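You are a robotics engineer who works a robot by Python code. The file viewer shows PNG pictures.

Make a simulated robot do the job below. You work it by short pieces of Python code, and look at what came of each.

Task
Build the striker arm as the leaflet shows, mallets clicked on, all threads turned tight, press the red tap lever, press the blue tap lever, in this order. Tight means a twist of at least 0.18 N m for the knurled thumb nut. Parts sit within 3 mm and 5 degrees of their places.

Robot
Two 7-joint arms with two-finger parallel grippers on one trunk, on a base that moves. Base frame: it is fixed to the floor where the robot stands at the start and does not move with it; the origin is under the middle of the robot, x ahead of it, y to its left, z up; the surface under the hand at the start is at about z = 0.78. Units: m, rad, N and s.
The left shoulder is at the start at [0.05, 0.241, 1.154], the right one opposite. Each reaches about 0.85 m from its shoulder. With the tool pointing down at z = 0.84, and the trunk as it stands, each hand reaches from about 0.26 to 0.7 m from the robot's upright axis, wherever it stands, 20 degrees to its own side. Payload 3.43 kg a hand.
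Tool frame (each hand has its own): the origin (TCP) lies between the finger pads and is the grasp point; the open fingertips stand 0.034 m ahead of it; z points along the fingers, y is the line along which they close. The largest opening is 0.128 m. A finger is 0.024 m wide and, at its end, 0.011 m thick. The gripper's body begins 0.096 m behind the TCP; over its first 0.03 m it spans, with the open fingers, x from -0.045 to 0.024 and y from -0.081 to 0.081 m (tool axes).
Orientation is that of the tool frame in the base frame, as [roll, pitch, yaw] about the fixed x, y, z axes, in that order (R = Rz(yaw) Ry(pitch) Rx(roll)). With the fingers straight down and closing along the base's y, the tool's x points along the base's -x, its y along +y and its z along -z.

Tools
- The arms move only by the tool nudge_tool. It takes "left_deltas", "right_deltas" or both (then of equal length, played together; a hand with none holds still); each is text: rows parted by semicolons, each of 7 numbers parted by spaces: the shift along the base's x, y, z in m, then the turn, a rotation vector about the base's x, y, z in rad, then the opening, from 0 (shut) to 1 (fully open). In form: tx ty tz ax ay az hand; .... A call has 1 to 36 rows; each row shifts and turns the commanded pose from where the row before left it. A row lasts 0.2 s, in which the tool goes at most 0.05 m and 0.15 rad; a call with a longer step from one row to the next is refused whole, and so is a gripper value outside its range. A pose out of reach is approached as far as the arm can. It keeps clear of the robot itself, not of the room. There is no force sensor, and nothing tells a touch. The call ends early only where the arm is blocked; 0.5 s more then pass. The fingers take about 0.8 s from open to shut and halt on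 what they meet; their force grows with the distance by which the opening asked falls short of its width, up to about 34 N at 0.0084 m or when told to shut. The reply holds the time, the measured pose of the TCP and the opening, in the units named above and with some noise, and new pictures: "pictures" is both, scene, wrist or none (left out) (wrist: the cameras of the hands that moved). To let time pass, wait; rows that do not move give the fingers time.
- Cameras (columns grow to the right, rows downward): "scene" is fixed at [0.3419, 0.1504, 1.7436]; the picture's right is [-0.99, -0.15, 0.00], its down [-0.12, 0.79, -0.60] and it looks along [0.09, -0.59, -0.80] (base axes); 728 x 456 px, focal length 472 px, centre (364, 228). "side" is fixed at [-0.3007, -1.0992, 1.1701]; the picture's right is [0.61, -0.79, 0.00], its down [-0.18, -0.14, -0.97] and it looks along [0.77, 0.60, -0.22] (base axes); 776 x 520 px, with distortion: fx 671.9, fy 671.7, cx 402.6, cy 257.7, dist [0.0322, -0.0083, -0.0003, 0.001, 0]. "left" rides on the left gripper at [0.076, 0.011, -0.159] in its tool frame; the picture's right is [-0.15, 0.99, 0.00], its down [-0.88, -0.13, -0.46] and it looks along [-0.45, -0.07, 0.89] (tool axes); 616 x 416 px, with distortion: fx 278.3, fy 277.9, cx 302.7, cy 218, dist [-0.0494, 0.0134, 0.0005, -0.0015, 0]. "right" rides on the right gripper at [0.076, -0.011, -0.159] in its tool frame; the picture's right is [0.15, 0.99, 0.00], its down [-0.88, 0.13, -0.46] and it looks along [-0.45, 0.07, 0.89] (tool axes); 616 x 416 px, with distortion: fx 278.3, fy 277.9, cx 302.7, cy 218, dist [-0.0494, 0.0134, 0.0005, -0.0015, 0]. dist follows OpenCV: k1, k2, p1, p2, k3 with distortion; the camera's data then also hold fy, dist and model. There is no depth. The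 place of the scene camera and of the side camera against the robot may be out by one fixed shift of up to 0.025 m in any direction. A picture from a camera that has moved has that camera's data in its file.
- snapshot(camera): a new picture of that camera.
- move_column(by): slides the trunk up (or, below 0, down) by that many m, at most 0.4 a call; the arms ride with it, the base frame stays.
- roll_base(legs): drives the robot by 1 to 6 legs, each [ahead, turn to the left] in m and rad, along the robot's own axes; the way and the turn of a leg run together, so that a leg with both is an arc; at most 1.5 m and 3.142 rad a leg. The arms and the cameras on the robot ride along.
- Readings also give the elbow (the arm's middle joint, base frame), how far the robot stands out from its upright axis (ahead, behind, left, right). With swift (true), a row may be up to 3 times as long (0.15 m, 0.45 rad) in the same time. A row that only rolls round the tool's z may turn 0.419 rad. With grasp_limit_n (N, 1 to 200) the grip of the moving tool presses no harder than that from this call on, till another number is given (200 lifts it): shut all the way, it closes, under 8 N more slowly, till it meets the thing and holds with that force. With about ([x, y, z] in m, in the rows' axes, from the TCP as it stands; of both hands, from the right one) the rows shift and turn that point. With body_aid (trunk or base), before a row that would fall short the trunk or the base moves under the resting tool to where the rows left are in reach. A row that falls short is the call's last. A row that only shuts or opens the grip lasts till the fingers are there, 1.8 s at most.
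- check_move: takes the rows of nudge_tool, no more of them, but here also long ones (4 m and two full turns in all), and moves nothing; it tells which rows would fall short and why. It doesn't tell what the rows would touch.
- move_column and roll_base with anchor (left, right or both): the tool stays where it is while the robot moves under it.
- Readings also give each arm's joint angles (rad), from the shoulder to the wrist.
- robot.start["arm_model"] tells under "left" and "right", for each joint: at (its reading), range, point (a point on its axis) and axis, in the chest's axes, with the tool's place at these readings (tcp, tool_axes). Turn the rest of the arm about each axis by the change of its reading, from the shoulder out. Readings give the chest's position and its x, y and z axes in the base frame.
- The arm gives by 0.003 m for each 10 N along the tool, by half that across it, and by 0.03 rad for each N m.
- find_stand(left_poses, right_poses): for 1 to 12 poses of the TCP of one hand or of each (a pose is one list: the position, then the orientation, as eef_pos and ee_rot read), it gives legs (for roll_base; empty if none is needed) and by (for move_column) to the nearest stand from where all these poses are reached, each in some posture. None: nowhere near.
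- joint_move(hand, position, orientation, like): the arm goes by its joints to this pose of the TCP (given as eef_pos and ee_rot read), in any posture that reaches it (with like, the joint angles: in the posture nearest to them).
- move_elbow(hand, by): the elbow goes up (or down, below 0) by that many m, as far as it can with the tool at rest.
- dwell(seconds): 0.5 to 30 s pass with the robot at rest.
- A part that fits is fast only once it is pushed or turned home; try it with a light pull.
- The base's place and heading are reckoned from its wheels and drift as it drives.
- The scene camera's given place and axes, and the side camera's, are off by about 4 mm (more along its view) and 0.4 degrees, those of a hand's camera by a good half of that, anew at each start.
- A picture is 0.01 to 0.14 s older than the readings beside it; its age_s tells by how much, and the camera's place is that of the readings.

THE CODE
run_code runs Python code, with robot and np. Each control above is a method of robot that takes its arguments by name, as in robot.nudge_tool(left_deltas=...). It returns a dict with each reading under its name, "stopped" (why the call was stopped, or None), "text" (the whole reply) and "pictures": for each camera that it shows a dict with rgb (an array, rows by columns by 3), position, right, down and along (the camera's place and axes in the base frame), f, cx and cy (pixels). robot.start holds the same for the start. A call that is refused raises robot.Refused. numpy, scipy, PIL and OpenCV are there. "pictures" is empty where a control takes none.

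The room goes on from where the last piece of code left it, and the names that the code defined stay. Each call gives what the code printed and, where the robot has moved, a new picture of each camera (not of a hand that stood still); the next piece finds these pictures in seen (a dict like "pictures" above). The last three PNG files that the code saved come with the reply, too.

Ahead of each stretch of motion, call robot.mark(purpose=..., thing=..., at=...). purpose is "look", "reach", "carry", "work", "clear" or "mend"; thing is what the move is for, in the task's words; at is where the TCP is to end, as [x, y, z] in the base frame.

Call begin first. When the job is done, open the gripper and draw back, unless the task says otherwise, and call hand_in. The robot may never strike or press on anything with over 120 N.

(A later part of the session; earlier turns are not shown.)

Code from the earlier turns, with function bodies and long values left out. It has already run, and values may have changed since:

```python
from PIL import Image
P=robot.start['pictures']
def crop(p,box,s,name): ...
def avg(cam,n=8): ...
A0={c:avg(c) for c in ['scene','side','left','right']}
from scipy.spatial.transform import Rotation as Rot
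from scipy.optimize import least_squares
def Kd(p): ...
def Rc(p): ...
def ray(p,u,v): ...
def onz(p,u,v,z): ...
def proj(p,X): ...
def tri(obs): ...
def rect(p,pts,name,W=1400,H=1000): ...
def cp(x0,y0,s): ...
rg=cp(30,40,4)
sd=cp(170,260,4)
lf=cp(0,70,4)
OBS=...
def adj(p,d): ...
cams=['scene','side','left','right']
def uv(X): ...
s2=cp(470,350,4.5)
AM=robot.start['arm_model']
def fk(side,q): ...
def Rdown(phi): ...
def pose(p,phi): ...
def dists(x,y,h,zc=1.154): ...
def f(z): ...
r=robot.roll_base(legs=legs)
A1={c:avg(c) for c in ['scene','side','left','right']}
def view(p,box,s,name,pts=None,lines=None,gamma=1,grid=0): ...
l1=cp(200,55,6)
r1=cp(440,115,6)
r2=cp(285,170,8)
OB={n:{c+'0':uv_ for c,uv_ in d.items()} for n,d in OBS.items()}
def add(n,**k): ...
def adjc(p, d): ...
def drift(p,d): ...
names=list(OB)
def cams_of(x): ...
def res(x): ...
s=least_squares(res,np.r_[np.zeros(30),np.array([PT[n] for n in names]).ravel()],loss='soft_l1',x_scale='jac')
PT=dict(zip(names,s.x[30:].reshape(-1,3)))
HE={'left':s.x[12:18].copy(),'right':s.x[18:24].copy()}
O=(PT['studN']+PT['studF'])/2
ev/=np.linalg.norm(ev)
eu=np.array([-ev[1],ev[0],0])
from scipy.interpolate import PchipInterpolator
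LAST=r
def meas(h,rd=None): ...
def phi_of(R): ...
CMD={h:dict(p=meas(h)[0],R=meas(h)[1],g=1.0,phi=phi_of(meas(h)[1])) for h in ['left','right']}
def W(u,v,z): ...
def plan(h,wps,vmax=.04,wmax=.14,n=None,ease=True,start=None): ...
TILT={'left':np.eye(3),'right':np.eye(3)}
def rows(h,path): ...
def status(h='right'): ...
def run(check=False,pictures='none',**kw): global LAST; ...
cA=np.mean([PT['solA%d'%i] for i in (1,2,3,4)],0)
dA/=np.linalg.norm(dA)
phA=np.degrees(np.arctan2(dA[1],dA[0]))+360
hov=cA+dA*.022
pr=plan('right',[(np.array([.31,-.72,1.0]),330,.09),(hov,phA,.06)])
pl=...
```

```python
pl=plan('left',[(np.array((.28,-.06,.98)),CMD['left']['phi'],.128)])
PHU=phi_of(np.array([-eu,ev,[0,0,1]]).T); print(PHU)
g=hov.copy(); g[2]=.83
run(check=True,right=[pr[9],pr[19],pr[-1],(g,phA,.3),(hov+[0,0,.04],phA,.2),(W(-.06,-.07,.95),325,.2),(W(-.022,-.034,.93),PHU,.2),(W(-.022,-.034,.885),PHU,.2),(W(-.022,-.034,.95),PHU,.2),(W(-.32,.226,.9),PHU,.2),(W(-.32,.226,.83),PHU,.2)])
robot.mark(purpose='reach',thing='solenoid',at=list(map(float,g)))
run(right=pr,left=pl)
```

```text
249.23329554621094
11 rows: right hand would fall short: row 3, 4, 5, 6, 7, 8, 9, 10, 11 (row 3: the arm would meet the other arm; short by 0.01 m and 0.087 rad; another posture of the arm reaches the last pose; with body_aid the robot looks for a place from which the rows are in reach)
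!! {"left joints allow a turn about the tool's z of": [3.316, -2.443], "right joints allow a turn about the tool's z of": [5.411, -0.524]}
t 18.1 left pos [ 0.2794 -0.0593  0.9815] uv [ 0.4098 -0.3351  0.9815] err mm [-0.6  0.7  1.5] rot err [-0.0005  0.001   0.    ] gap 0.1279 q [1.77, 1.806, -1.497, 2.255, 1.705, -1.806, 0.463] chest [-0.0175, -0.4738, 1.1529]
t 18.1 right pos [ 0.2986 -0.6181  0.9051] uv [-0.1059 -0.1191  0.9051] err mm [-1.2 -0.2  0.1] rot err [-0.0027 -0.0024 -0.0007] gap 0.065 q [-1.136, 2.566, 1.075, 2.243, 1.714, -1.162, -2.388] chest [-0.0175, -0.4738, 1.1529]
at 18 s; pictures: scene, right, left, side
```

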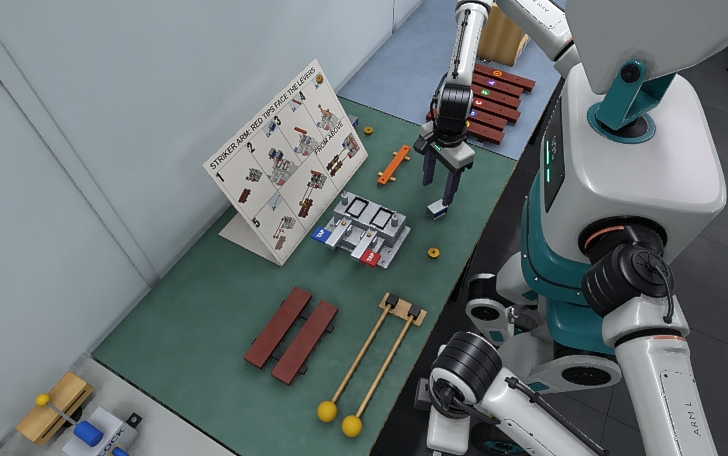

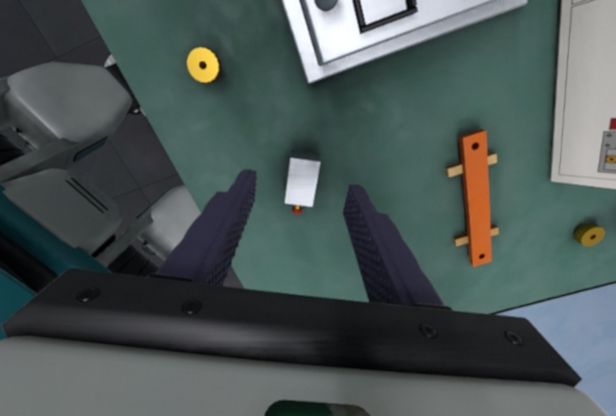

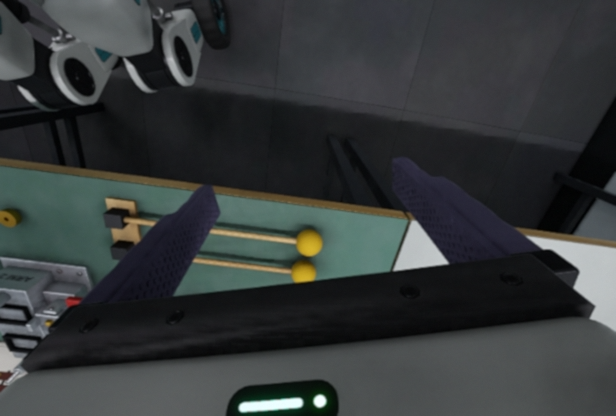

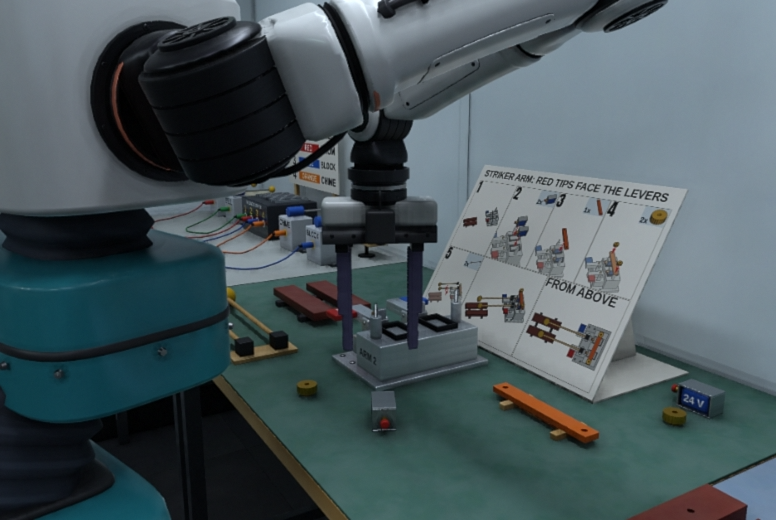

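```python
def avg(cam,n=8,verbose=False):
    ps=[robot.snapshot(camera=cam)['pictures'][cam] for i in range(n)]
    q=dict(ps[-1]); q['rgbf']=np.mean([p['rgb'].astype(np.float32) for p in ps],0); q['rgb']=np.clip(q['rgbf']+.5,0,255).astype(np.uint8)
    for k in ['position','right','down','along']:
        a=np.array([p[k] for p in ps]); q[k]=a.mean(0)
        if verbose: print(k,a.std(0))
    return q
V={}
V['hA']=avg('right',10,True); V['hA_side']=avg('side')
run(check=True,right=[(g,phA,.3),(hov+[0,0,.04],phA,.2),(W(-.06,-.07,.95),325,.2),(W(-.022,-.034,.93),PHU,.2),(W(-.022,-.034,.885),PHU,.2),(W(-.022,-.034,.95),PHU,.2),(W(-.32,.226,.9),PHU,.2),(W(-.32,.226,.83),PHU,.2)])
allp=np.array(list(PT.values()))
p=adjc(V['hA'],HE['right'])
view(p,(225,135,385,245),8,'a.png',allp)
view(p,(175,0,535,100),4,'b.png',allp)
view(p,(435,115,616,275),7,'c.png',allp)
```

```text
position [0. 0. 0.]
right [0. 0. 0.]
down [0. 0. 0.]
along [0. 0. 0.]
8 rows: right hand would fall short: row 1, 2, 3, 4, 5, 6, 7, 8 (row 1: joint 1, 2 at its end (1 is at the shoulder); short by 0.063 m and 0.0 rad; another posture of the arm reaches the last pose; with body_aid the robot looks for a place from which the rows are in reach)
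at 18 s; pictures: scene, side, a.png, b.png, c.png
```

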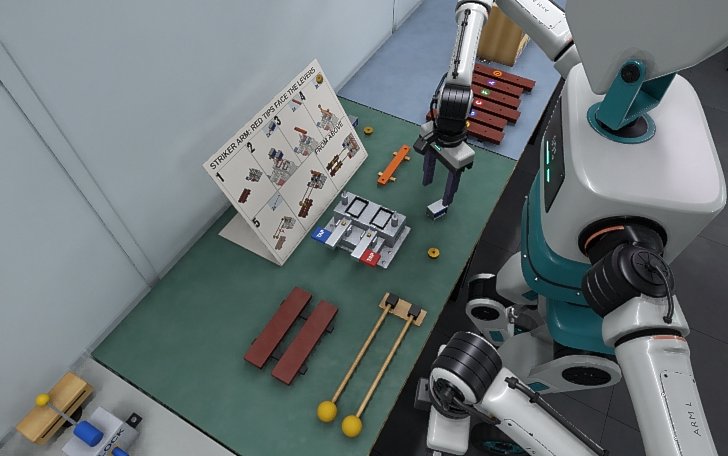

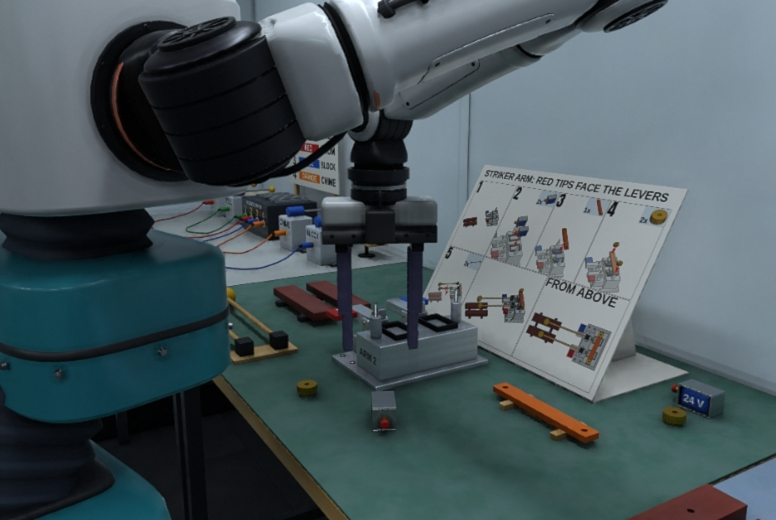

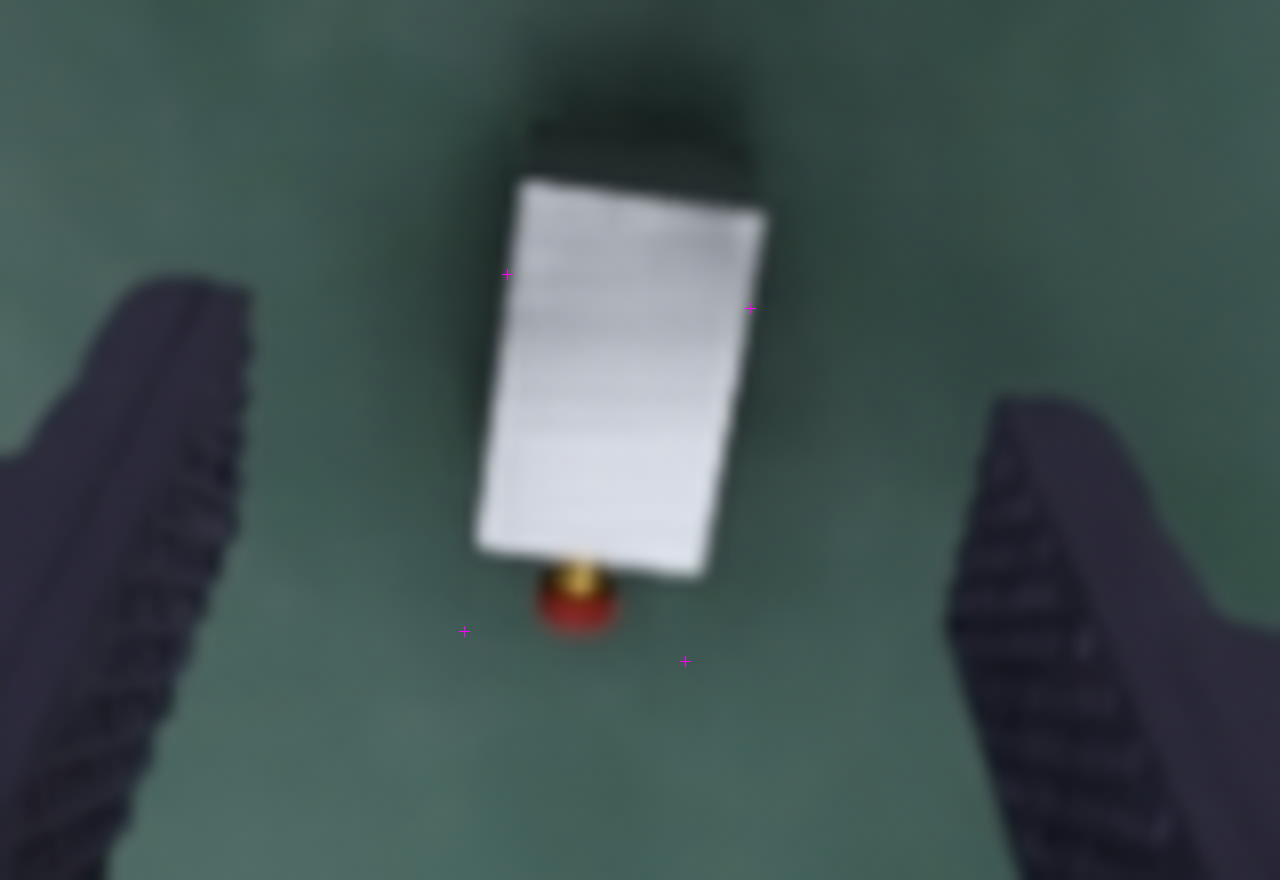

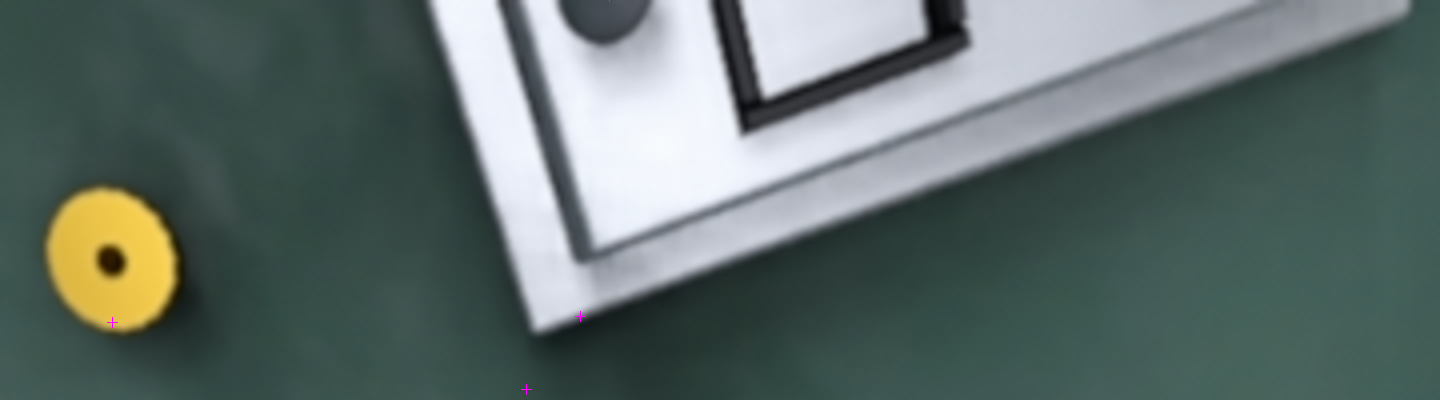

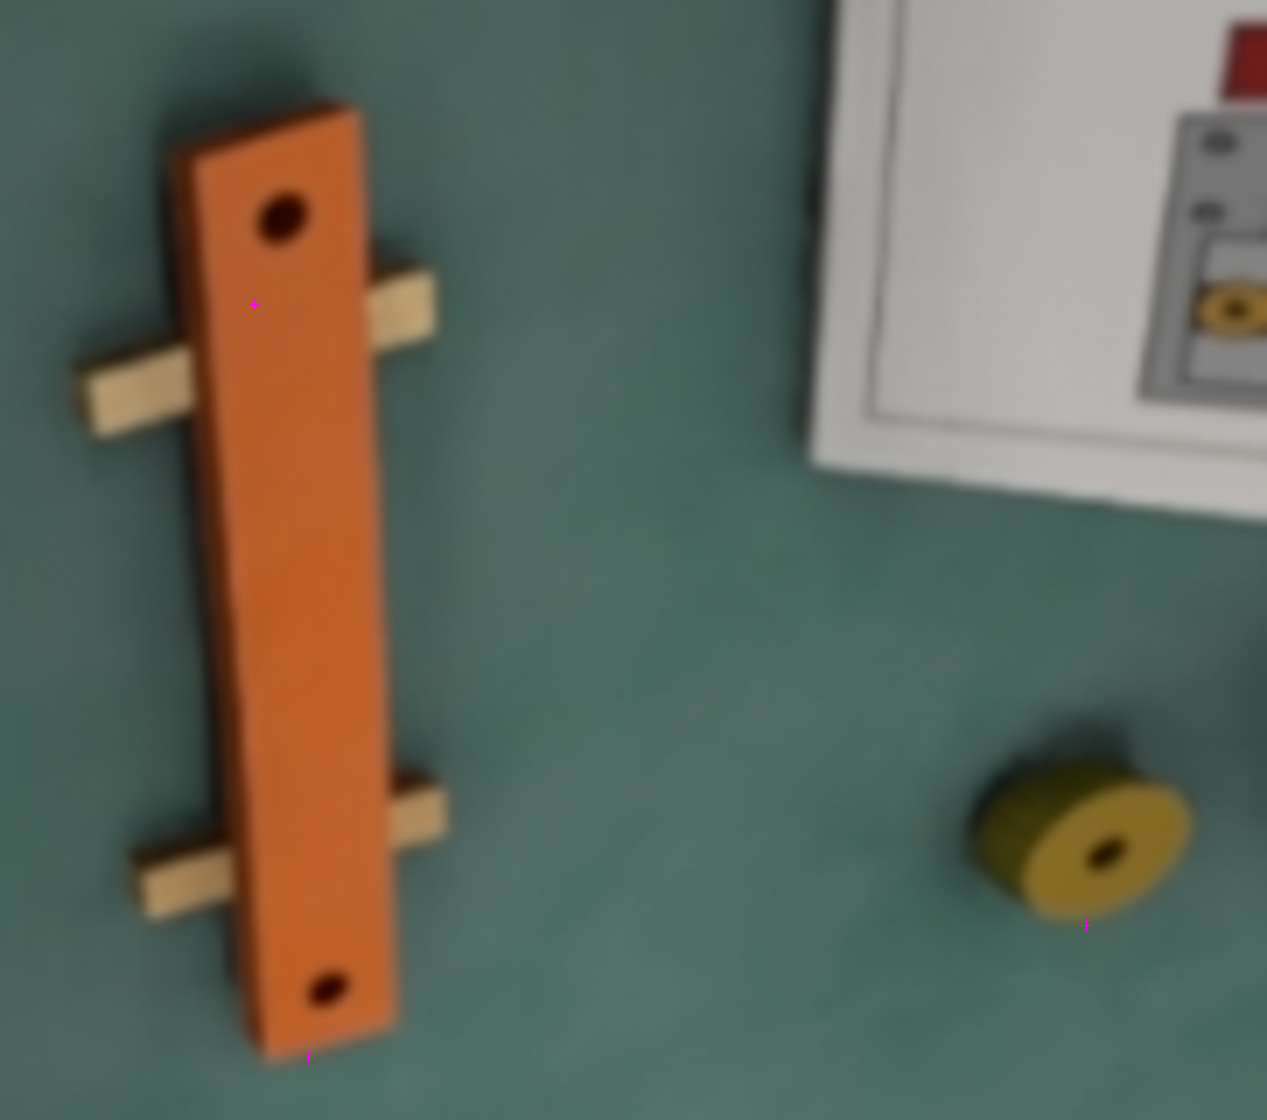

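```python
a_=cp(225,135,8); b_=cp(175,0,4); c_=cp(435,115,7)
add('solA1',hA=a_(768,211)); add('solA4',hA=a_(522,177)); add('solA3',hA=a_(474,550)); add('solA2',hA=a_(704,579))
add('nutA',hA=b_(111,260)); add('plNB',hA=b_(534,335)); add('bkNB',hA=b_(593,250))
add('barN',hA=c_(282,217)); add('barF',hA=c_(328,988)); add('nutB',hA=c_(1106,853))
HV=['hA']
def cams_of(x):
    D=x[:24].reshape(4,6); sh=x[24:27]; dr=x[27:30]; C={}
    for i,c in enumerate(cams):
        p=adjc(A0[c],D[i])
        if i<2: p['position']=p['position']+sh
        C[c+'0']=drift(p,dr)
        if i>=2: C[c+'1']=adjc(A1[c],D[i])
    for k in HV: C[k]=adjc(V[k],D[3])
    return C
s=least_squares(res,s.x,loss='soft_l1',x_scale='jac')
print(s.x[:24].reshape(4,6),s.x[24:30],np.abs(s.fun).max(),np.sqrt((s.fun**2).mean()))
PT=dict(zip(names,s.x[30:].reshape(-1,3))); CC=cams_of(s.x); HE={'left':s.x[12:18].copy(),'right':s.x[18:24].copy()}
for c in CC:
    e=np.array([proj(CC[c],PT[n])[0]-OB[n][c] for n in names if c in OB[n]]); print(c,e.mean(0),e.std(0))
for n in names: print(n,PT[n])
def tool2w(X,rd=None,h='right'):
    p,R=meas(h,rd); return p+np.atleast_2d(X)@R.T
gp=LAST['right_finger_gap']/2
F=np.array([[x,y,.034] for x in(-.012,.012) for y in(-gp-.011,-gp,gp,gp+.011)])
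view(CC['hA'],(225,135,385,245),8,'a.png',np.r_[tool2w(F),np.array(list(PT.values()))])
q=dict(CC['side0']); q['rgb']=V['hA_side']['rgb']
view(q,(320,300,440,440),8,'b.png',np.r_[tool2w(F),np.array(list(PT.values()))],gamma=.7)
print(V['hA']['position'],meas('right'),LAST['chest axes'],LAST['robot x, y, heading'])
```

```text
[[-0.0006  0.0021 -0.0024 -0.0022  0.0028  0.0017]
 [ 0.0026  0.0011 -0.0015 -0.0059 -0.0015 -0.0015]
 [ 0.0038  0.005   0.0001 -0.0051 -0.002  -0.0001]
 [ 0.0002  0.0022  0.0022  0.001   0.0016  0.0001]] [ 0.004   0.0026 -0.0068  0.0126 -0.0058 -0.0075] 4.329937385346909 0.8602031077687662
scene0 [-0.008   0.0277] [0.2808 0.3418]
side0 [-0.0069  0.0167] [0.3248 0.2349]
left0 [-0.1797  0.0905] [0.4801 0.3465]
left1 [ 0.0693 -0.0247] [0.3507 0.3759]
right0 [0.0578 0.0051] [0.294  0.4251]
right1 [-0.0928 -0.0292] [0.305  0.3717]
hA [0.0092 0.0388] [0.1663 0.1826]
nutA [ 0.2901 -0.4979  0.797 ]
nutB [ 0.5035 -0.9039  0.7968]
barN [ 0.4379 -0.7117  0.7985]
barF [ 0.3888 -0.8386  0.7988]
plNB [ 0.349  -0.5674  0.7893]
plNF [ 0.3975 -0.4409  0.7878]
bkNB [ 0.3655 -0.562   0.8401]
bkNF [ 0.3892 -0.4989  0.839 ]
bkFB [ 0.5175 -0.6207  0.8395]
bkFF [ 0.5415 -0.5559  0.841 ]
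pegR [ 0.4443 -0.4867  0.854 ]
pegB [ 0.5084 -0.5109  0.8534]
head1 [ 0.4204 -0.0783  0.8012]
head2 [ 0.4718 -0.0976  0.8008]
solA1 [ 0.3157 -0.6241  0.8121]
solA2 [ 0.2804 -0.6551  0.8119]
solA3 [ 0.2618 -0.6338  0.8122]
solA4 [ 0.2969 -0.6027  0.8127]
studN [ 0.3898 -0.5336  0.8894]
studF [ 0.518  -0.5818  0.889 ]
redO [ 0.4229 -0.407   0.8459]
bluO [ 0.579  -0.4674  0.8464]
solB_NR [ 0.5395 -0.9347  0.8128]
solB_NF [ 0.5557 -0.8923  0.8103]
solB_FR [ 0.5657 -0.9438  0.8119]
solB_FF [ 0.5816 -0.9017  0.8112]
hub1 [ 0.3236 -0.3315  0.8115]
hub2 [ 0.374  -0.3514  0.8106]
[ 0.3486 -0.5576  1.064 ] (array([ 0.2986, -0.6181,  0.9051]), array([[ 0.7511,  0.6601,  0.0024],
       [ 0.6601, -0.7511, -0.0027],
       [-0.    ,  0.0036, -1.    ]])) [[0.9973, -0.0728, 0.0], [0.0728, 0.9973, 0.0], [0.0, 0.0, 1.0]] [-0.0175, -0.4753, -0.073]
at 18 s; pictures: a.png, b.png
```

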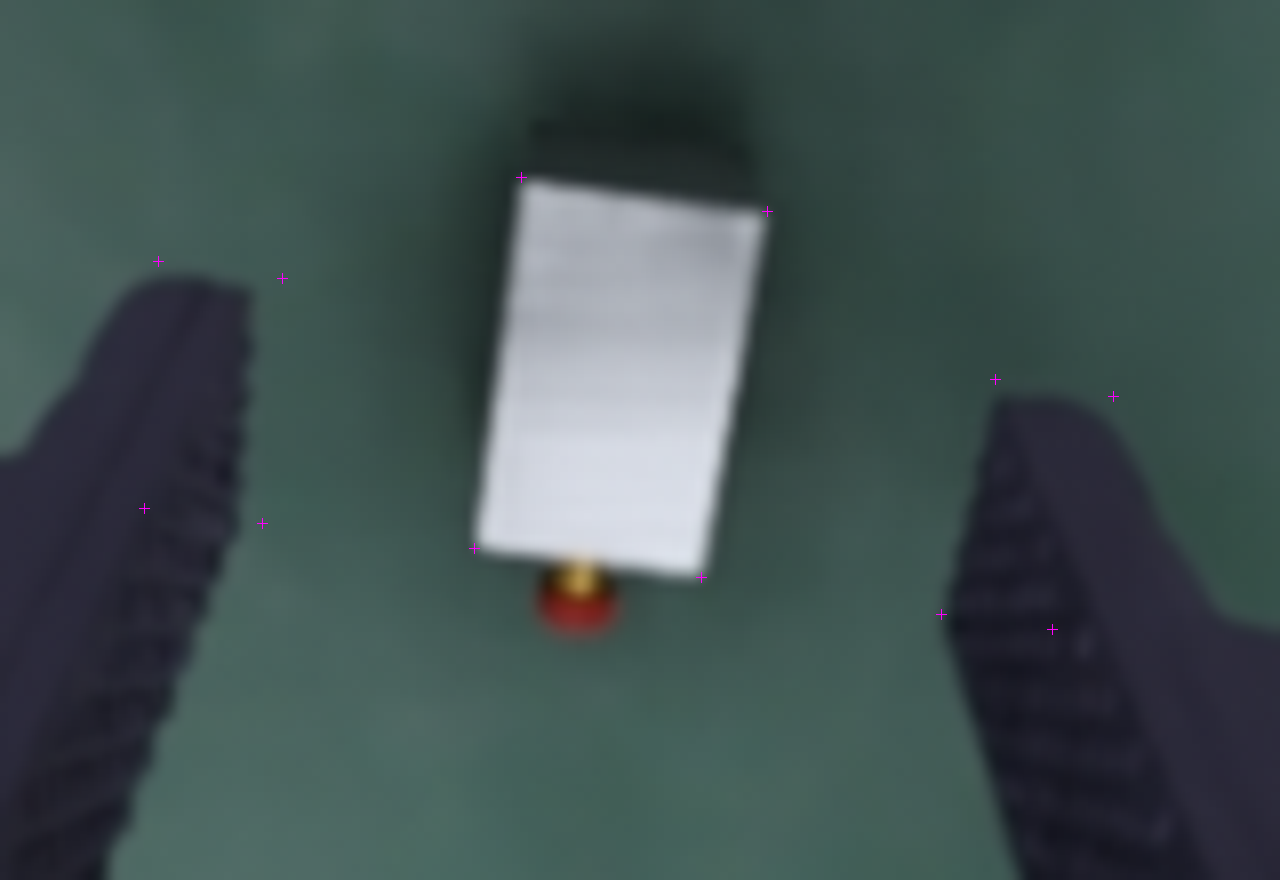

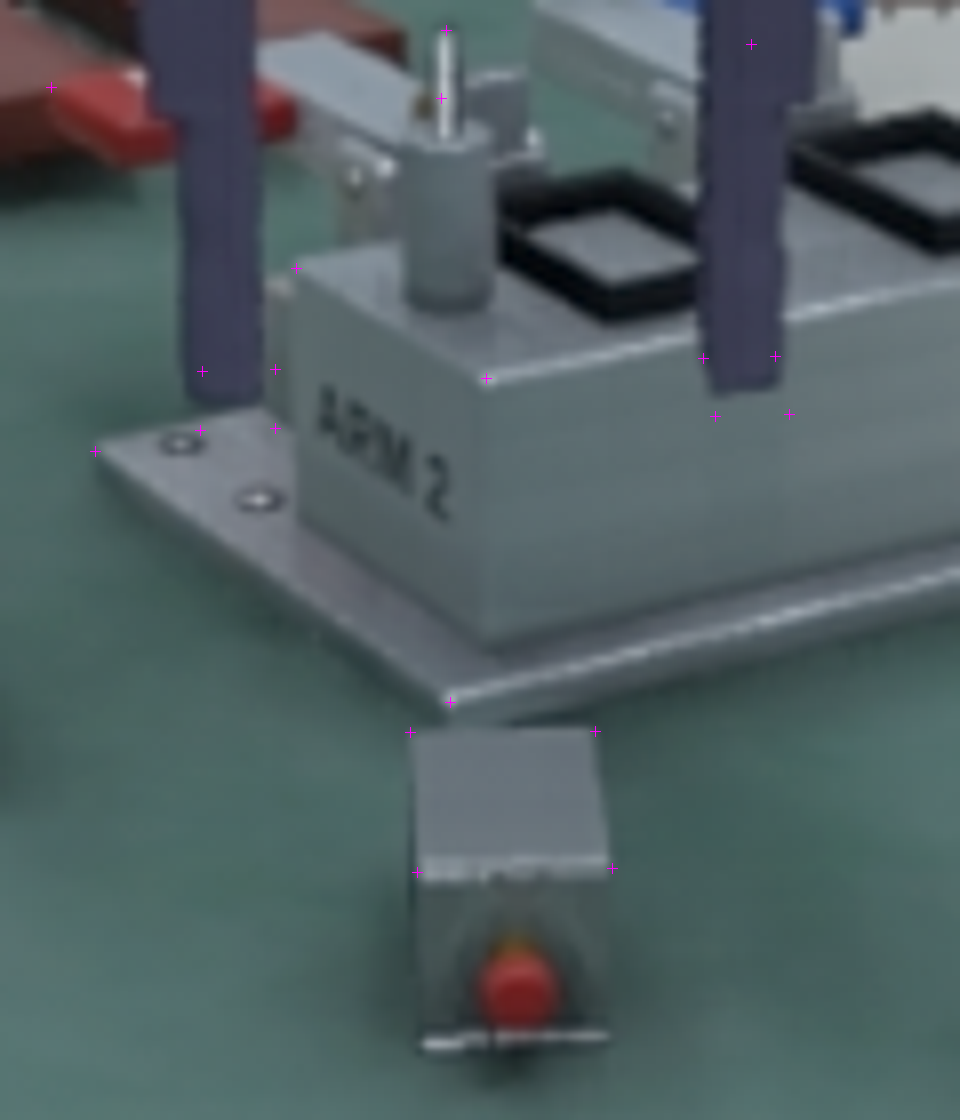

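```python
RD0=robot.start; RD1=r; RDA=LAST
def tips(rd,h):
    gp=rd[h+'_finger_gap']/2
    return tool2w(np.array([[x,y,.034] for x in(-.012,.012) for y in(-gp-.011,-gp,gp,gp+.011)]),rd,h)
def wimg(c,img): q=dict(c); q['rgb']=img['rgb']; return q
def sheet(ims,name,cols=3):
    w=max(i.width for i in ims); h=max(i.height for i in ims); n=len(ims)
    S=Image.new('RGB',(w*min(cols,n),h*((n+cols-1)//cols)))
    for k,i in enumerate(ims): S.paste(i,((k%cols)*w,(k//cols)*h))
    S.save(name)
s1=wimg(CC['side0'],A1['side'])
T1=np.r_[tips(RD1,'right'),tips(RD1,'left')]
sheet([view(s1,(595,125,635,165),12,None,T1,gamma=.6),view(s1,(370,112,410,152),12,None,T1,gamma=.6),
 view(CC['right1'],(180,155,220,215),10,None,T1,gamma=.6),view(CC['right1'],(378,180,418,240),10,None,T1,gamma=.6)],'a.png',2)
s0=CC['side0']
def dr_pts(X):
    d=s.x[27:30]; c=np.array([.43,-.55,0]); return (X-c)@Rot.from_rotvec([0,0,d[2]]).as_matrix().T+c+[d[0],d[1],0]
T0=dr_pts(np.r_[tips(RD0,'right'),tips(RD0,'left')])
sheet([view(s0,(x,105,x+40,145),12,None,T0,gamma=.6) for x in (108,152,252,330)],'b.png',2)
sheet([view(CC['left1'],(185,175,225,235),10,None,T1,gamma=.6),view(CC['left1'],(383,148,423,208),10,None,T1,gamma=.6)],'c.png',2)
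```

```text
at 18 s; pictures: a.png, b.png, c.png
```

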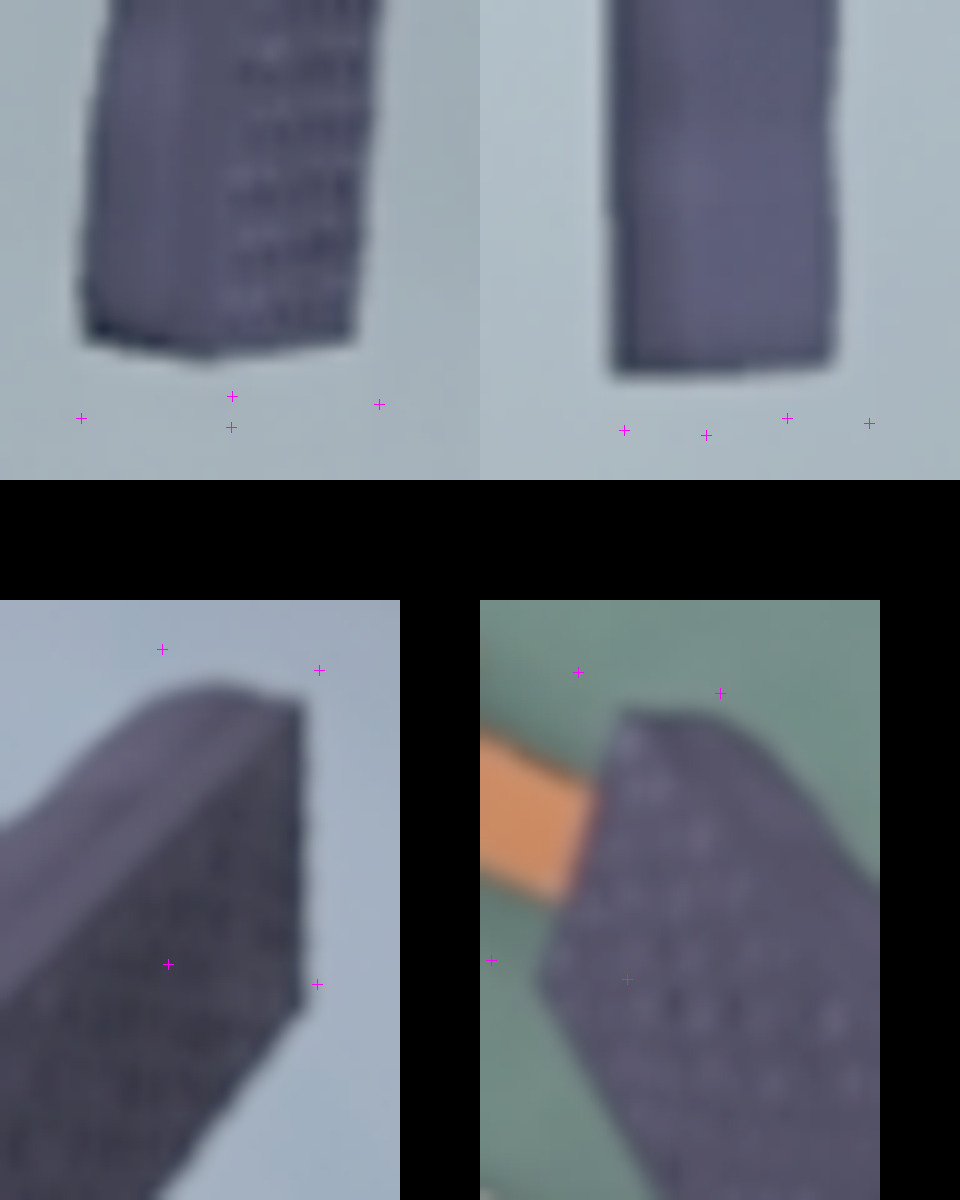

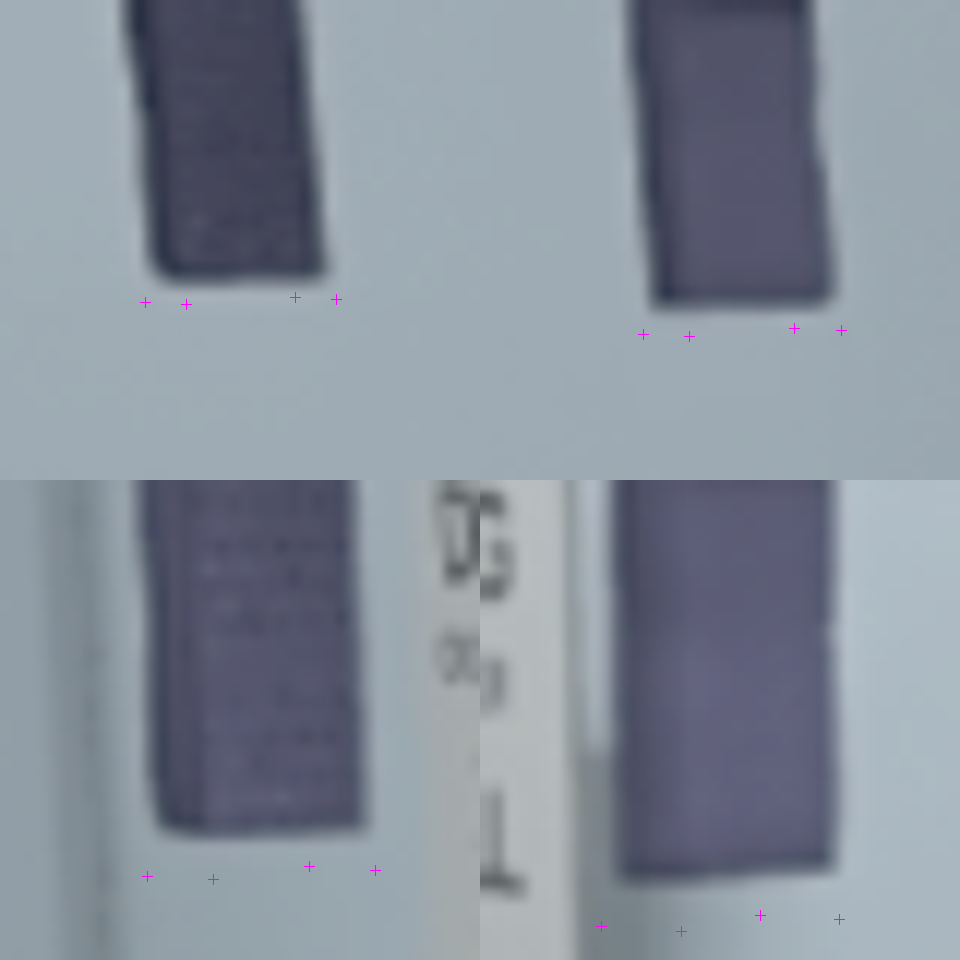

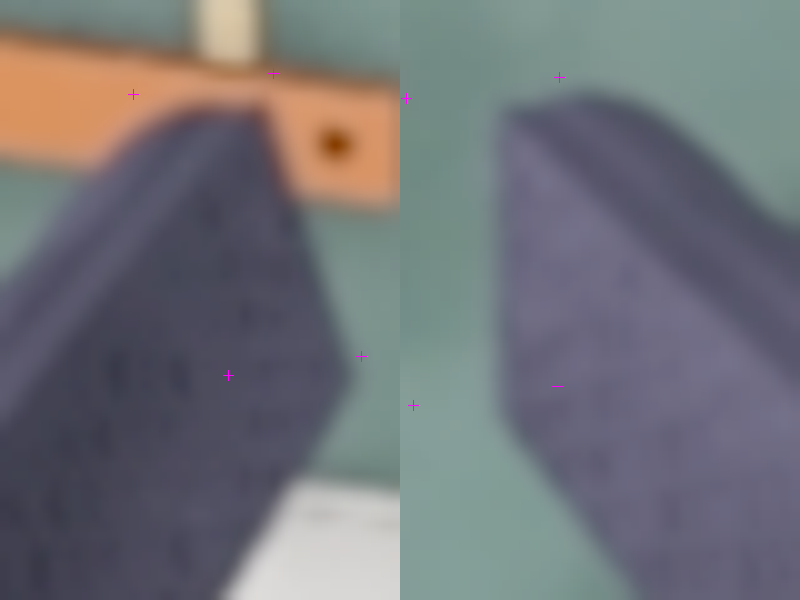

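```python
FO=[] # (cam key, readings, hand, sx, sy, px, before drive?)
def fo(c,rd,h,sx,sy,px,old=False): FO.append((c,rd,h,sx,sy,px,old))
q=cp(180,155,10); fo('right1',RD1,'right',1,-1,q(305,98)); fo('right1',RD1,'right',-1,-1,q(306,410))
q=cp(378,180,10); fo('right1',RD1,'right',1,1,q(140,105)); fo('right1',RD1,'right',-1,1,q(55,385))
for sx,sy,px in[(1,-1,(252,289)),(-1,-1,(240,528)),(1,1,(996,395)),(-1,1,(945,622))]: fo('hA',RDA,'right',sx,sy,a_(*px))
q=cp(185,175,10); fo('left1',RD1,'left',1,-1,q(268,100)); fo('left1',RD1,'left',-1,-1,q(356,380))
q=cp(383,148,10); fo('left1',RD1,'left',1,1,q(97,103)); fo('left1',RD1,'left',-1,1,q(97,413))
q=cp(595,125,12); fo('side0',RD1,'right',1,1,q(215,362)); fo('side0',RD1,'right',-1,1,q(355,342))
fo('side0',RD1,'left',1,-1,cp(370,112,12)(130,380))
fo('side0',RD0,'left',-1,1,cp(108,105,12)(327,279),True); fo('side0',RD0,'left',1,-1,cp(152,105,12)(172,309),True)
fo('side0',RD0,'right',-1,1,cp(252,105,12)(368,351),True); fo('side0',RD0,'right',1,-1,cp(330,105,12)(137,405),True)
q=cp(320,300,8); fo('side0',RDA,'right',-1,-1,q(263,405)); fo('side0',RDA,'right',-1,1,q(710,396))
def fres(x,C,fp):
    out=[]; d=x[27:30]; c0=np.array([.43,-.55,0])
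    for c,rd,h,sx,sy,px,old in FO:
        X=tool2w([sx*fp[0],sy*(rd[h+'_finger_gap']/2+fp[1]),fp[2]],rd,h)
        if old: X=(X-c0)@Rot.from_rotvec([0,0,d[2]]).as_matrix().T+c0+[d[0],d[1],0]
        out.append(proj(C[c],X)[0]-px)
    return np.array(out)
def res2(x):
    fp=x[-3:]; x=x[:-3]
    return np.r_[res(x),fres(x,cams_of(x),fp).ravel()/.4,(fp-[.0115,0,.034])/[.001,.0005,.001]]
s2_=least_squares(res2,np.r_[s.x,.0115,0,.034],loss='soft_l1',x_scale='jac')
def unpack(sol):
    global PT,CC,HE,O,eu,ev,PHU,XB
    XB=sol.x.copy(); x=sol.x[:-3]
    print(x[:24].reshape(4,6),x[24:30],sol.x[-3:],np.abs(sol.fun).max(),np.sqrt((sol.fun**2).mean()))
    PT=dict(zip(names,x[30:].reshape(-1,3))); CC=cams_of(x); HE={'left':x[12:18].copy(),'right':x[18:24].copy()}
    for c in CC:
        e=np.array([proj(CC[c],PT[n])[0]-OB[n][c] for n in names if c in OB[n]]); print(c,e.mean(0),e.std(0))
    print(np.round(fres(x,CC,sol.x[-3:]),1).T)
    O=(PT['studN']+PT['studF'])/2; O[2]=0
    ev=PT['bkFB']-PT['bkNB']+PT['bkFF']-PT['bkNF']+PT['studF']-PT['studN']; ev[2]=0; ev/=np.linalg.norm(ev)
    eu=np.array([-ev[1],ev[0],0]); PHU=np.degrees(np.arctan2(-eu[1],-eu[0]))%360; print(O,PHU)
    for n in names: print(n,PT[n],uv(PT[n]))
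unpack(s2_)
```

```text
[[-0.      0.0012 -0.0007 -0.0031  0.004   0.0029]
 [ 0.0013  0.0003 -0.0004 -0.0065 -0.0016  0.0009]
 [ 0.0015  0.0036  0.004  -0.0055 -0.0009  0.0028]
 [ 0.0007  0.0014  0.0062  0.0035  0.0012  0.0025]] [ 0.005   0.0027 -0.0104  0.0137 -0.0076 -0.0078] [0.0116 0.001  0.0332] 7.52161077181583 1.3175181096796733
scene0 [-0.0036  0.0155] [0.2799 0.3015]
side0 [0.0079 0.0428] [0.356  0.2523]
left0 [-0.2438  0.1009] [0.4998 0.3412]
left1 [ 0.2771 -0.0309] [0.4073 0.407 ]
right0 [ 0.1144 -0.0236] [0.266  0.4057]
right1 [-0.1933 -0.0583] [0.3078 0.3716]
hA [0.1094 0.1439] [0.187  0.1817]
[[-2.9 -2.8 -1.6 -1.8  0.6 -0.1  1.7  1.3  0.1  0.1 -3.  -2.6 -0.   0.3  0.7 -0.1 -0.5 -0.1 -0.2 -0.2  0.7]
 [-1.1 -1.3 -1.2 -0.7  0.4  0.8  0.2  0.8 -0.2 -0.3  0.7 -0.  -0.1 -0.2  0.6 -0.3 -0.1  0.3  0.1 -0.1 -0.6]]
[ 0.4537 -0.5591  0.    ] 249.11855372558784
nutA [ 0.2907 -0.4988  0.7944] [-0.0018 -0.1738  0.7944]
nutB [ 0.5026 -0.9041  0.7935] [-0.305   0.1686  0.7935]
barN [ 0.4375 -0.7124  0.7955] [-0.149   0.0395  0.7955]
barF [ 0.3884 -0.8389  0.7957] [-0.2847  0.0387  0.7957]
plNB [ 0.3493 -0.5681  0.7865] [-0.0457 -0.0944  0.7865]
plNF [ 0.3979 -0.4423  0.7852] [ 0.0891 -0.0938  0.7852]
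bkNB [ 0.3656 -0.5629  0.8372] [-0.035  -0.0809  0.8372]
bkNF [ 0.3895 -0.5001  0.8361] [ 0.0322 -0.081   0.8361]
bkFB [ 0.5172 -0.6219  0.8364] [-0.0361  0.0817  0.8364]
bkFF [ 0.5414 -0.5575  0.8376] [0.0327 0.0814 0.8376]
pegR [ 0.4445 -0.4881  0.851 ] [ 0.063  -0.0339  0.851 ]
pegB [ 0.5082 -0.5125  0.8503] [0.063  0.0343 0.8503]
head1 [ 0.4213 -0.0812  0.7992] [ 0.4349 -0.2006  0.7992]
head2 [ 0.4724 -0.1006  0.7987] [ 0.435  -0.1459  0.7987]
solA1 [ 0.3159 -0.6247  0.8093] [-0.1104 -0.1053  0.8093]
solA2 [ 0.2807 -0.6554  0.8091] [-0.1516 -0.1273  0.8091]
solA3 [ 0.2622 -0.6342  0.8095] [-0.1385 -0.1521  0.8095]
solA4 [ 0.2973 -0.6033  0.81  ] [-0.0971 -0.1304  0.81  ]
studN [ 0.3898 -0.535   0.8866] [-0.0003 -0.0683  0.8866]
studF [ 0.5176 -0.5831  0.8858] [0.0003 0.0683 0.8858]
redO [ 0.4232 -0.4089  0.8433] [ 0.1294 -0.082   0.8433]
bluO [ 0.5787 -0.4693  0.8434] [0.1284 0.0848 0.8434]
solB_NR [ 0.5382 -0.935   0.8095] [-0.3211  0.213   0.8095]
solB_NF [ 0.5545 -0.8927  0.8071] [-0.2758  0.2131  0.8071]
solB_FR [ 0.5643 -0.9441  0.8086] [-0.3204  0.2406  0.8086]
solB_FF [ 0.5803 -0.9022  0.8079] [-0.2755  0.2406  0.8079]
hub1 [ 0.3243 -0.333   0.8091] [ 0.1651 -0.2015  0.8091]
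hub2 [ 0.3745 -0.353   0.8081] [ 0.1643 -0.1474  0.8081]
at 18 s; pictures: none, as the robot has not moved
```

```python
def cam_in_tool(p,rd,h='right'):
    t,R=meas(h,rd); return R.T@(np.array(p['position'])-t), (R.T@Rc(p).T).T.ravel()
for p,rd in [(P['right'],RD0),(A0['right'],RD0),(A1['right'],RD1),(V['hA'],RDA)]: print(*cam_in_tool(p,rd))
for i in range(2):
    d=robot.dwell(seconds=.5); print(d['right_eef_pos'],d['right_ee_rot'],d['right_finger_gap'],d['right_joint angles'],d['right_elbow'])
    p=robot.snapshot(camera='right')['pictures']['right']; print(*cam_in_tool(p,d))
print(RDA['right_eef_pos'],RDA['right_ee_rot'])
```

```text
[ 0.0765 -0.0107 -0.1594] [ 0.1459  0.9893  0.0001 -0.8812  0.13   -0.4545 -0.4497  0.0662  0.8908]
[ 0.0765 -0.0107 -0.1594] [ 0.1459  0.9893  0.0001 -0.8812  0.13   -0.4545 -0.4497  0.0662  0.8908]
[ 0.0769 -0.0095 -0.1586] [ 0.1475  0.9891 -0.001  -0.8805  0.1308 -0.4558 -0.4506  0.0681  0.8902]
[ 0.0775 -0.0119 -0.1589] [ 0.1452  0.9895 -0.0003 -0.8814  0.1291 -0.4545 -0.4496  0.0663  0.8907]
[0.2986, -0.618, 0.9052] [3.138, 0.0, 0.721] 0.06 [-1.134, 2.567, 1.075, 2.243, 1.714, -1.162, -2.388] [0.2483, -0.8882, 1.2578]
[ 0.0775 -0.0119 -0.1588] [ 0.1453  0.9894 -0.0006 -0.8814  0.1291 -0.4546 -0.4497  0.0666  0.8906]
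[0.2986, -0.618, 0.9052] [3.138, 0.0, 0.721] 0.06 [-1.134, 2.567, 1.075, 2.243, 1.714, -1.162, -2.388] [0.2483, -0.8882, 1.2578]
[ 0.0775 -0.0119 -0.1588] [ 0.1453  0.9894 -0.0006 -0.8813  0.129  -0.4547 -0.4498  0.0665  0.8906]
[0.2986, -0.6181, 0.9051] [3.138, 0.0, 0.721]
at 19 s; pictures: scene, right, side
```

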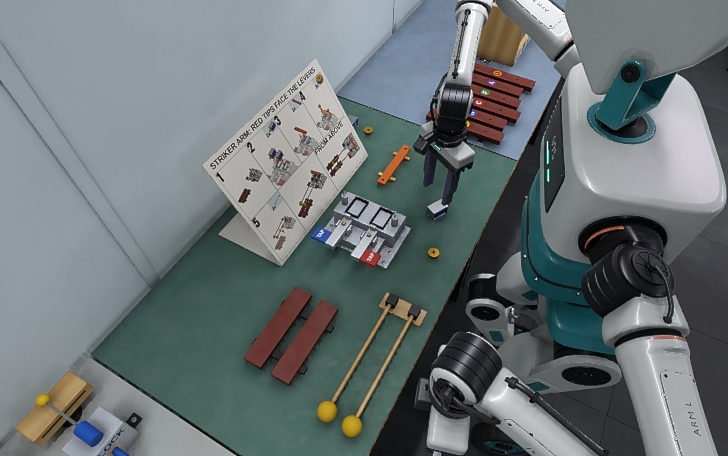

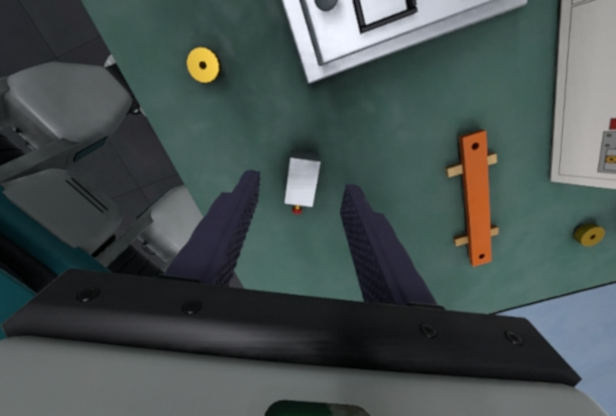

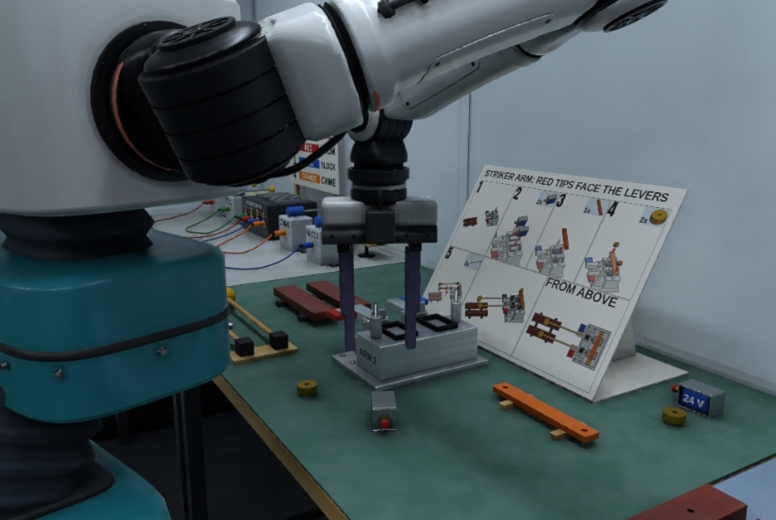

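```python
LAST=d
def ortho(M): U,_,Vt=np.linalg.svd(M); return U@Vt
MOUNT={}
for h in ['left','right']:
    t,R=meas(h,RD0); MOUNT[h]=(R.T@(P[h]['position']-t),ortho(R.T@Rc(P[h]).T)); print(h,MOUNT[h][0])
def tcp_of(p,h='right'):
    R=ortho(Rc(p).T)@MOUNT[h][1].T; return np.array(p['position'])-R@MOUNT[h][0],R
for h,p,rd in [('right',A1['right'],RD1),('left',A1['left'],RD1),('right',V['hA'],RDA),('left',avg('left',1),LAST)]:
    t,R=tcp_of(p,h); t2,R2=meas(h,rd); print(h,(t-t2)*1e3,Rot.from_matrix(R@R2.T).as_rotvec())
def ik_scan(h,p,R,rd=None,n=60):
    rd=rd or LAST; Rch=np.array(rd['chest axes']); pc=np.array(rd['chest position'])
    Rch=Rch if abs(Rch[1,0]-np.sin(rd['robot x, y, heading'][2]))<.01 else Rch.T
    pl_=Rch.T@(p-pc); Rl=Rch.T@R; lo,hi=np.array(AM[h]['range']).T; out=[]
    rng=np.random.default_rng(0)
    for i in range(n):
        q0=rng.uniform(lo,hi)
        def f(q):
            a,B,_=fk(h,q); return np.r_[a-pl_,.3*Rot.from_matrix(B@Rl.T).as_rotvec()]
        z=least_squares(f,q0,bounds=(lo,hi),max_nfev=60)
        if np.abs(z.fun).max()<5e-4: out.append(np.r_[z.x,Rch@fk(h,z.x)[2][3]+pc,np.minimum(z.x-lo,hi-z.x).min()])
    out=np.array(out); return out[np.argsort(out[:,9])]
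print(np.round(ik_scan('right',g,Rdown(phA)),2))
```

```text
left [ 0.077   0.011  -0.1597]
right [ 0.0765 -0.0107 -0.1594]
right [-0.1121  1.4764 -0.6845] [ 0.0012 -0.0013  0.0016]
left [-0.8661  0.5739  1.4039] [ 0.0007  0.0017 -0.0014]
right [-0.0669  1.5406 -0.4454] [-0.0003 -0.0004 -0.0008]
left [ 0.3249 -0.655   0.0343] [ 0.0005 -0.0001 -0.0022]
[[ 0.71  0.53 -0.98  2.19  0.98 -2.   -2.63  0.19 -0.87  0.95  0.  ]
 [ 0.71  0.53 -0.98  2.19 -2.16  2.    0.51  0.19 -0.87  0.95  0.01]
 [ 0.71  0.53 -0.98  2.19  0.98 -2.   -2.63  0.19 -0.87  0.95  0.01]
 [ 1.09  0.66 -1.38  2.19 -1.95  1.69  0.68  0.23 -0.91  1.04  0.31]
 [ 1.25  0.67 -1.56  2.19  1.26 -1.57 -2.42  0.24 -0.91  1.07  0.32]
 [ 1.3   0.67 -1.6   2.19  1.28 -1.53 -2.41  0.25 -0.91  1.08  0.32]
 [ 1.45  0.66 -1.76  2.19 -1.81  1.41  0.77  0.26 -0.91  1.12  0.32]
 [ 1.57  0.64 -1.89  2.19 -1.76  1.31  0.79  0.26 -0.91  1.15  0.32]
 [ 1.67  0.6  -1.99  2.19 -1.73  1.23  0.8   0.27 -0.9   1.17  0.32]
 [ 1.98  0.42 -2.34  2.19 -1.57  0.88  0.83  0.28 -0.85  1.26  0.23]]
at 19 s; pictures: none, as the robot has not moved
```

```python
def chest(rd=None):
    rd=rd or LAST; h=rd['robot x, y, heading'][2]; return np.array(rd['chest position']),Rot.from_rotvec([0,0,h]).as_matrix()
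def fkw(h,q):
    pc,Rch=chest(); a,B,pts=fk(h,q); return Rch@a+pc,Rch@B,[Rch@x+pc for x in pts]
def ik(h,p,R,q0,w=1e-3):
    lo,hi=np.array(AM[h]['range']).T; q0=np.clip(q0,lo+1e-4,hi-1e-4)
    def f(q):
        a,B,_=fkw(h,q); return np.r_[a-p,.3*Rot.from_matrix(B@R.T).as_rotvec(),w*(q-q0)]
    z=least_squares(f,q0,bounds=(lo,hi)); return z.x,np.abs(z.fun[:6]).max()
qn=np.array(LAST['right_joint angles'])
print(fkw('right',qn)[0],meas('right')[0])
for ps,pe in [((.30,-.62,.905),(.305,-.614,.93)),((.30,-.62,1.0),(.305,-.614,1.0)),((.28,-.75,1.0),(.305,-.614,.97))]:
    qs,e1=ik('right',np.array(ps),Rdown(phA),qn); qe,e2=ik('right',np.array(pe),Rdown(phA),np.array([1.6,.63,-1.9,2.2,1.4,-1.4,-2.35]))
    print(qs,e1,qe,e2)
    for t in np.linspace(0,1,11):
        a,B,pts=fkw('right',qs+(qe-qs)*t); print(' ',np.round(a,3),np.round(B[:,2],2),np.round(pts[3],2))
```

```text
[ 0.2989 -0.6172  0.905 ] [ 0.2986 -0.618   0.9052]
[-1.1349  2.5543  1.0726  2.24    1.7177 -1.163  -2.405 ] 8.804755963398171e-08 [ 1.7484  0.655  -1.7072  2.2145  1.6671 -1.4648 -2.3917] 1.5018861502236192e-06
  [ 0.3   -0.62   0.905] [ 0. -0. -1.] [ 0.25 -0.89  1.26]
  [ 0.337 -0.732  0.934] [ 0.09 -0.13 -0.99] [ 0.18 -0.94  1.3 ]
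  [ 0.336 -0.818  0.958] [ 0.11 -0.16 -0.98] [ 0.11 -0.98  1.3 ]
  [ 0.318 -0.865  0.961] [ 0.12 -0.1  -0.99] [ 0.05 -1.    1.27]
  [ 0.304 -0.868  0.945] [ 0.13  0.04 -0.99] [ 0.01 -1.02  1.22]
  [ 0.304 -0.834  0.926] [ 0.14  0.21 -0.97] [ 0.01 -1.03  1.16]
  [ 0.313 -0.773  0.916] [ 0.11  0.35 -0.93] [ 0.04 -1.02  1.11]
  [ 0.319 -0.704  0.919] [ 0.04  0.43 -0.9 ] [ 0.09 -1.01  1.09]
  [ 0.314 -0.645  0.927] [-0.03  0.4  -0.92] [ 0.16 -0.99  1.09]
  [ 0.305 -0.611  0.93 ] [-0.06  0.25 -0.97] [ 0.22 -0.95  1.13]
  [ 0.305 -0.614  0.93 ] [ 0.  0. -1.] [ 0.26 -0.91  1.2 ]
[-0.9702  2.4996  1.2437  2.1984  1.9921 -1.348  -2.5072] 1.8522787501584759e-06 [ 1.8701  0.6576 -1.5844  2.1736  1.8618 -1.5762 -2.4213] 2.5385097106589427e-06
  [ 0.3  -0.62  1.  ] [ 0.  0. -1.] [ 0.22 -0.9   1.29]
  [ 0.329 -0.715  1.026] [ 0.08 -0.08 -0.99] [ 0.15 -0.95  1.32]
  [ 0.328 -0.79   1.044] [ 0.13 -0.06 -0.99] [ 0.08 -0.98  1.31]
  [ 0.315 -0.833  1.043] [ 0.16  0.03 -0.99] [ 0.03 -1.01  1.27]
  [ 0.307 -0.84   1.028] [ 0.18  0.17 -0.97] [ 0.   -1.02  1.22]
  [ 0.309 -0.813  1.011] [ 0.18  0.33 -0.93] [ 0.01 -1.03  1.16]
  [ 0.318 -0.762  1.002] [ 0.13  0.45 -0.88] [ 0.05 -1.02  1.12]
  [ 0.322 -0.702  1.003] [ 0.05  0.5  -0.87] [ 0.11 -1.01  1.1 ]
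  [ 0.316 -0.648  1.006] [-0.03  0.44 -0.9 ] [ 0.17 -0.99  1.12]
  [ 0.307 -0.615  1.004] [-0.06  0.26 -0.96] [ 0.22 -0.95  1.16]
  [ 0.305 -0.614  1.   ] [ 0.  0. -1.] [ 0.25 -0.91  1.23]
[-0.8857  2.0018  1.1446  2.322   1.9093 -1.539  -2.8199] 3.9673472176371405e-06 [ 1.8189  0.6589 -1.6358  2.1983  1.7807 -1.5273 -2.408 ] 2.1291474945339672e-06
  [ 0.28 -0.75  1.  ] [ 0. -0. -1.] [ 0.11 -1.    1.24]
  [ 0.279 -0.792  1.003] [ 0.03  0.02 -1.  ] [ 0.06 -1.01  1.23]
  [ 0.276 -0.813  0.998] [ 0.05  0.1  -0.99] [ 0.03 -1.02  1.2 ]
  [ 0.276 -0.812  0.987] [ 0.08  0.21 -0.97] [ 0.01 -1.03  1.17]
  [ 0.282 -0.789  0.977] [ 0.09  0.34 -0.94] [ 0.02 -1.03  1.13]
  [ 0.293 -0.75   0.972] [ 0.07  0.44 -0.9 ] [ 0.05 -1.02  1.09]
  [ 0.301 -0.702  0.973] [ 0.02  0.49 -0.87] [ 0.09 -1.01  1.07]
  [ 0.303 -0.655  0.978] [-0.04  0.48 -0.88] [ 0.14 -0.99  1.08]
  [ 0.3   -0.619  0.979] [-0.08  0.39 -0.92] [ 0.19 -0.97  1.1 ]
  [ 0.298 -0.604  0.975] [-0.07  0.23 -0.97] [ 0.23 -0.94  1.15]
  [ 0.305 -0.614  0.97 ] [ 0.  0. -1.] [ 0.25 -0.91  1.21]
at 19 s; pictures: none, as the robot has not moved
```

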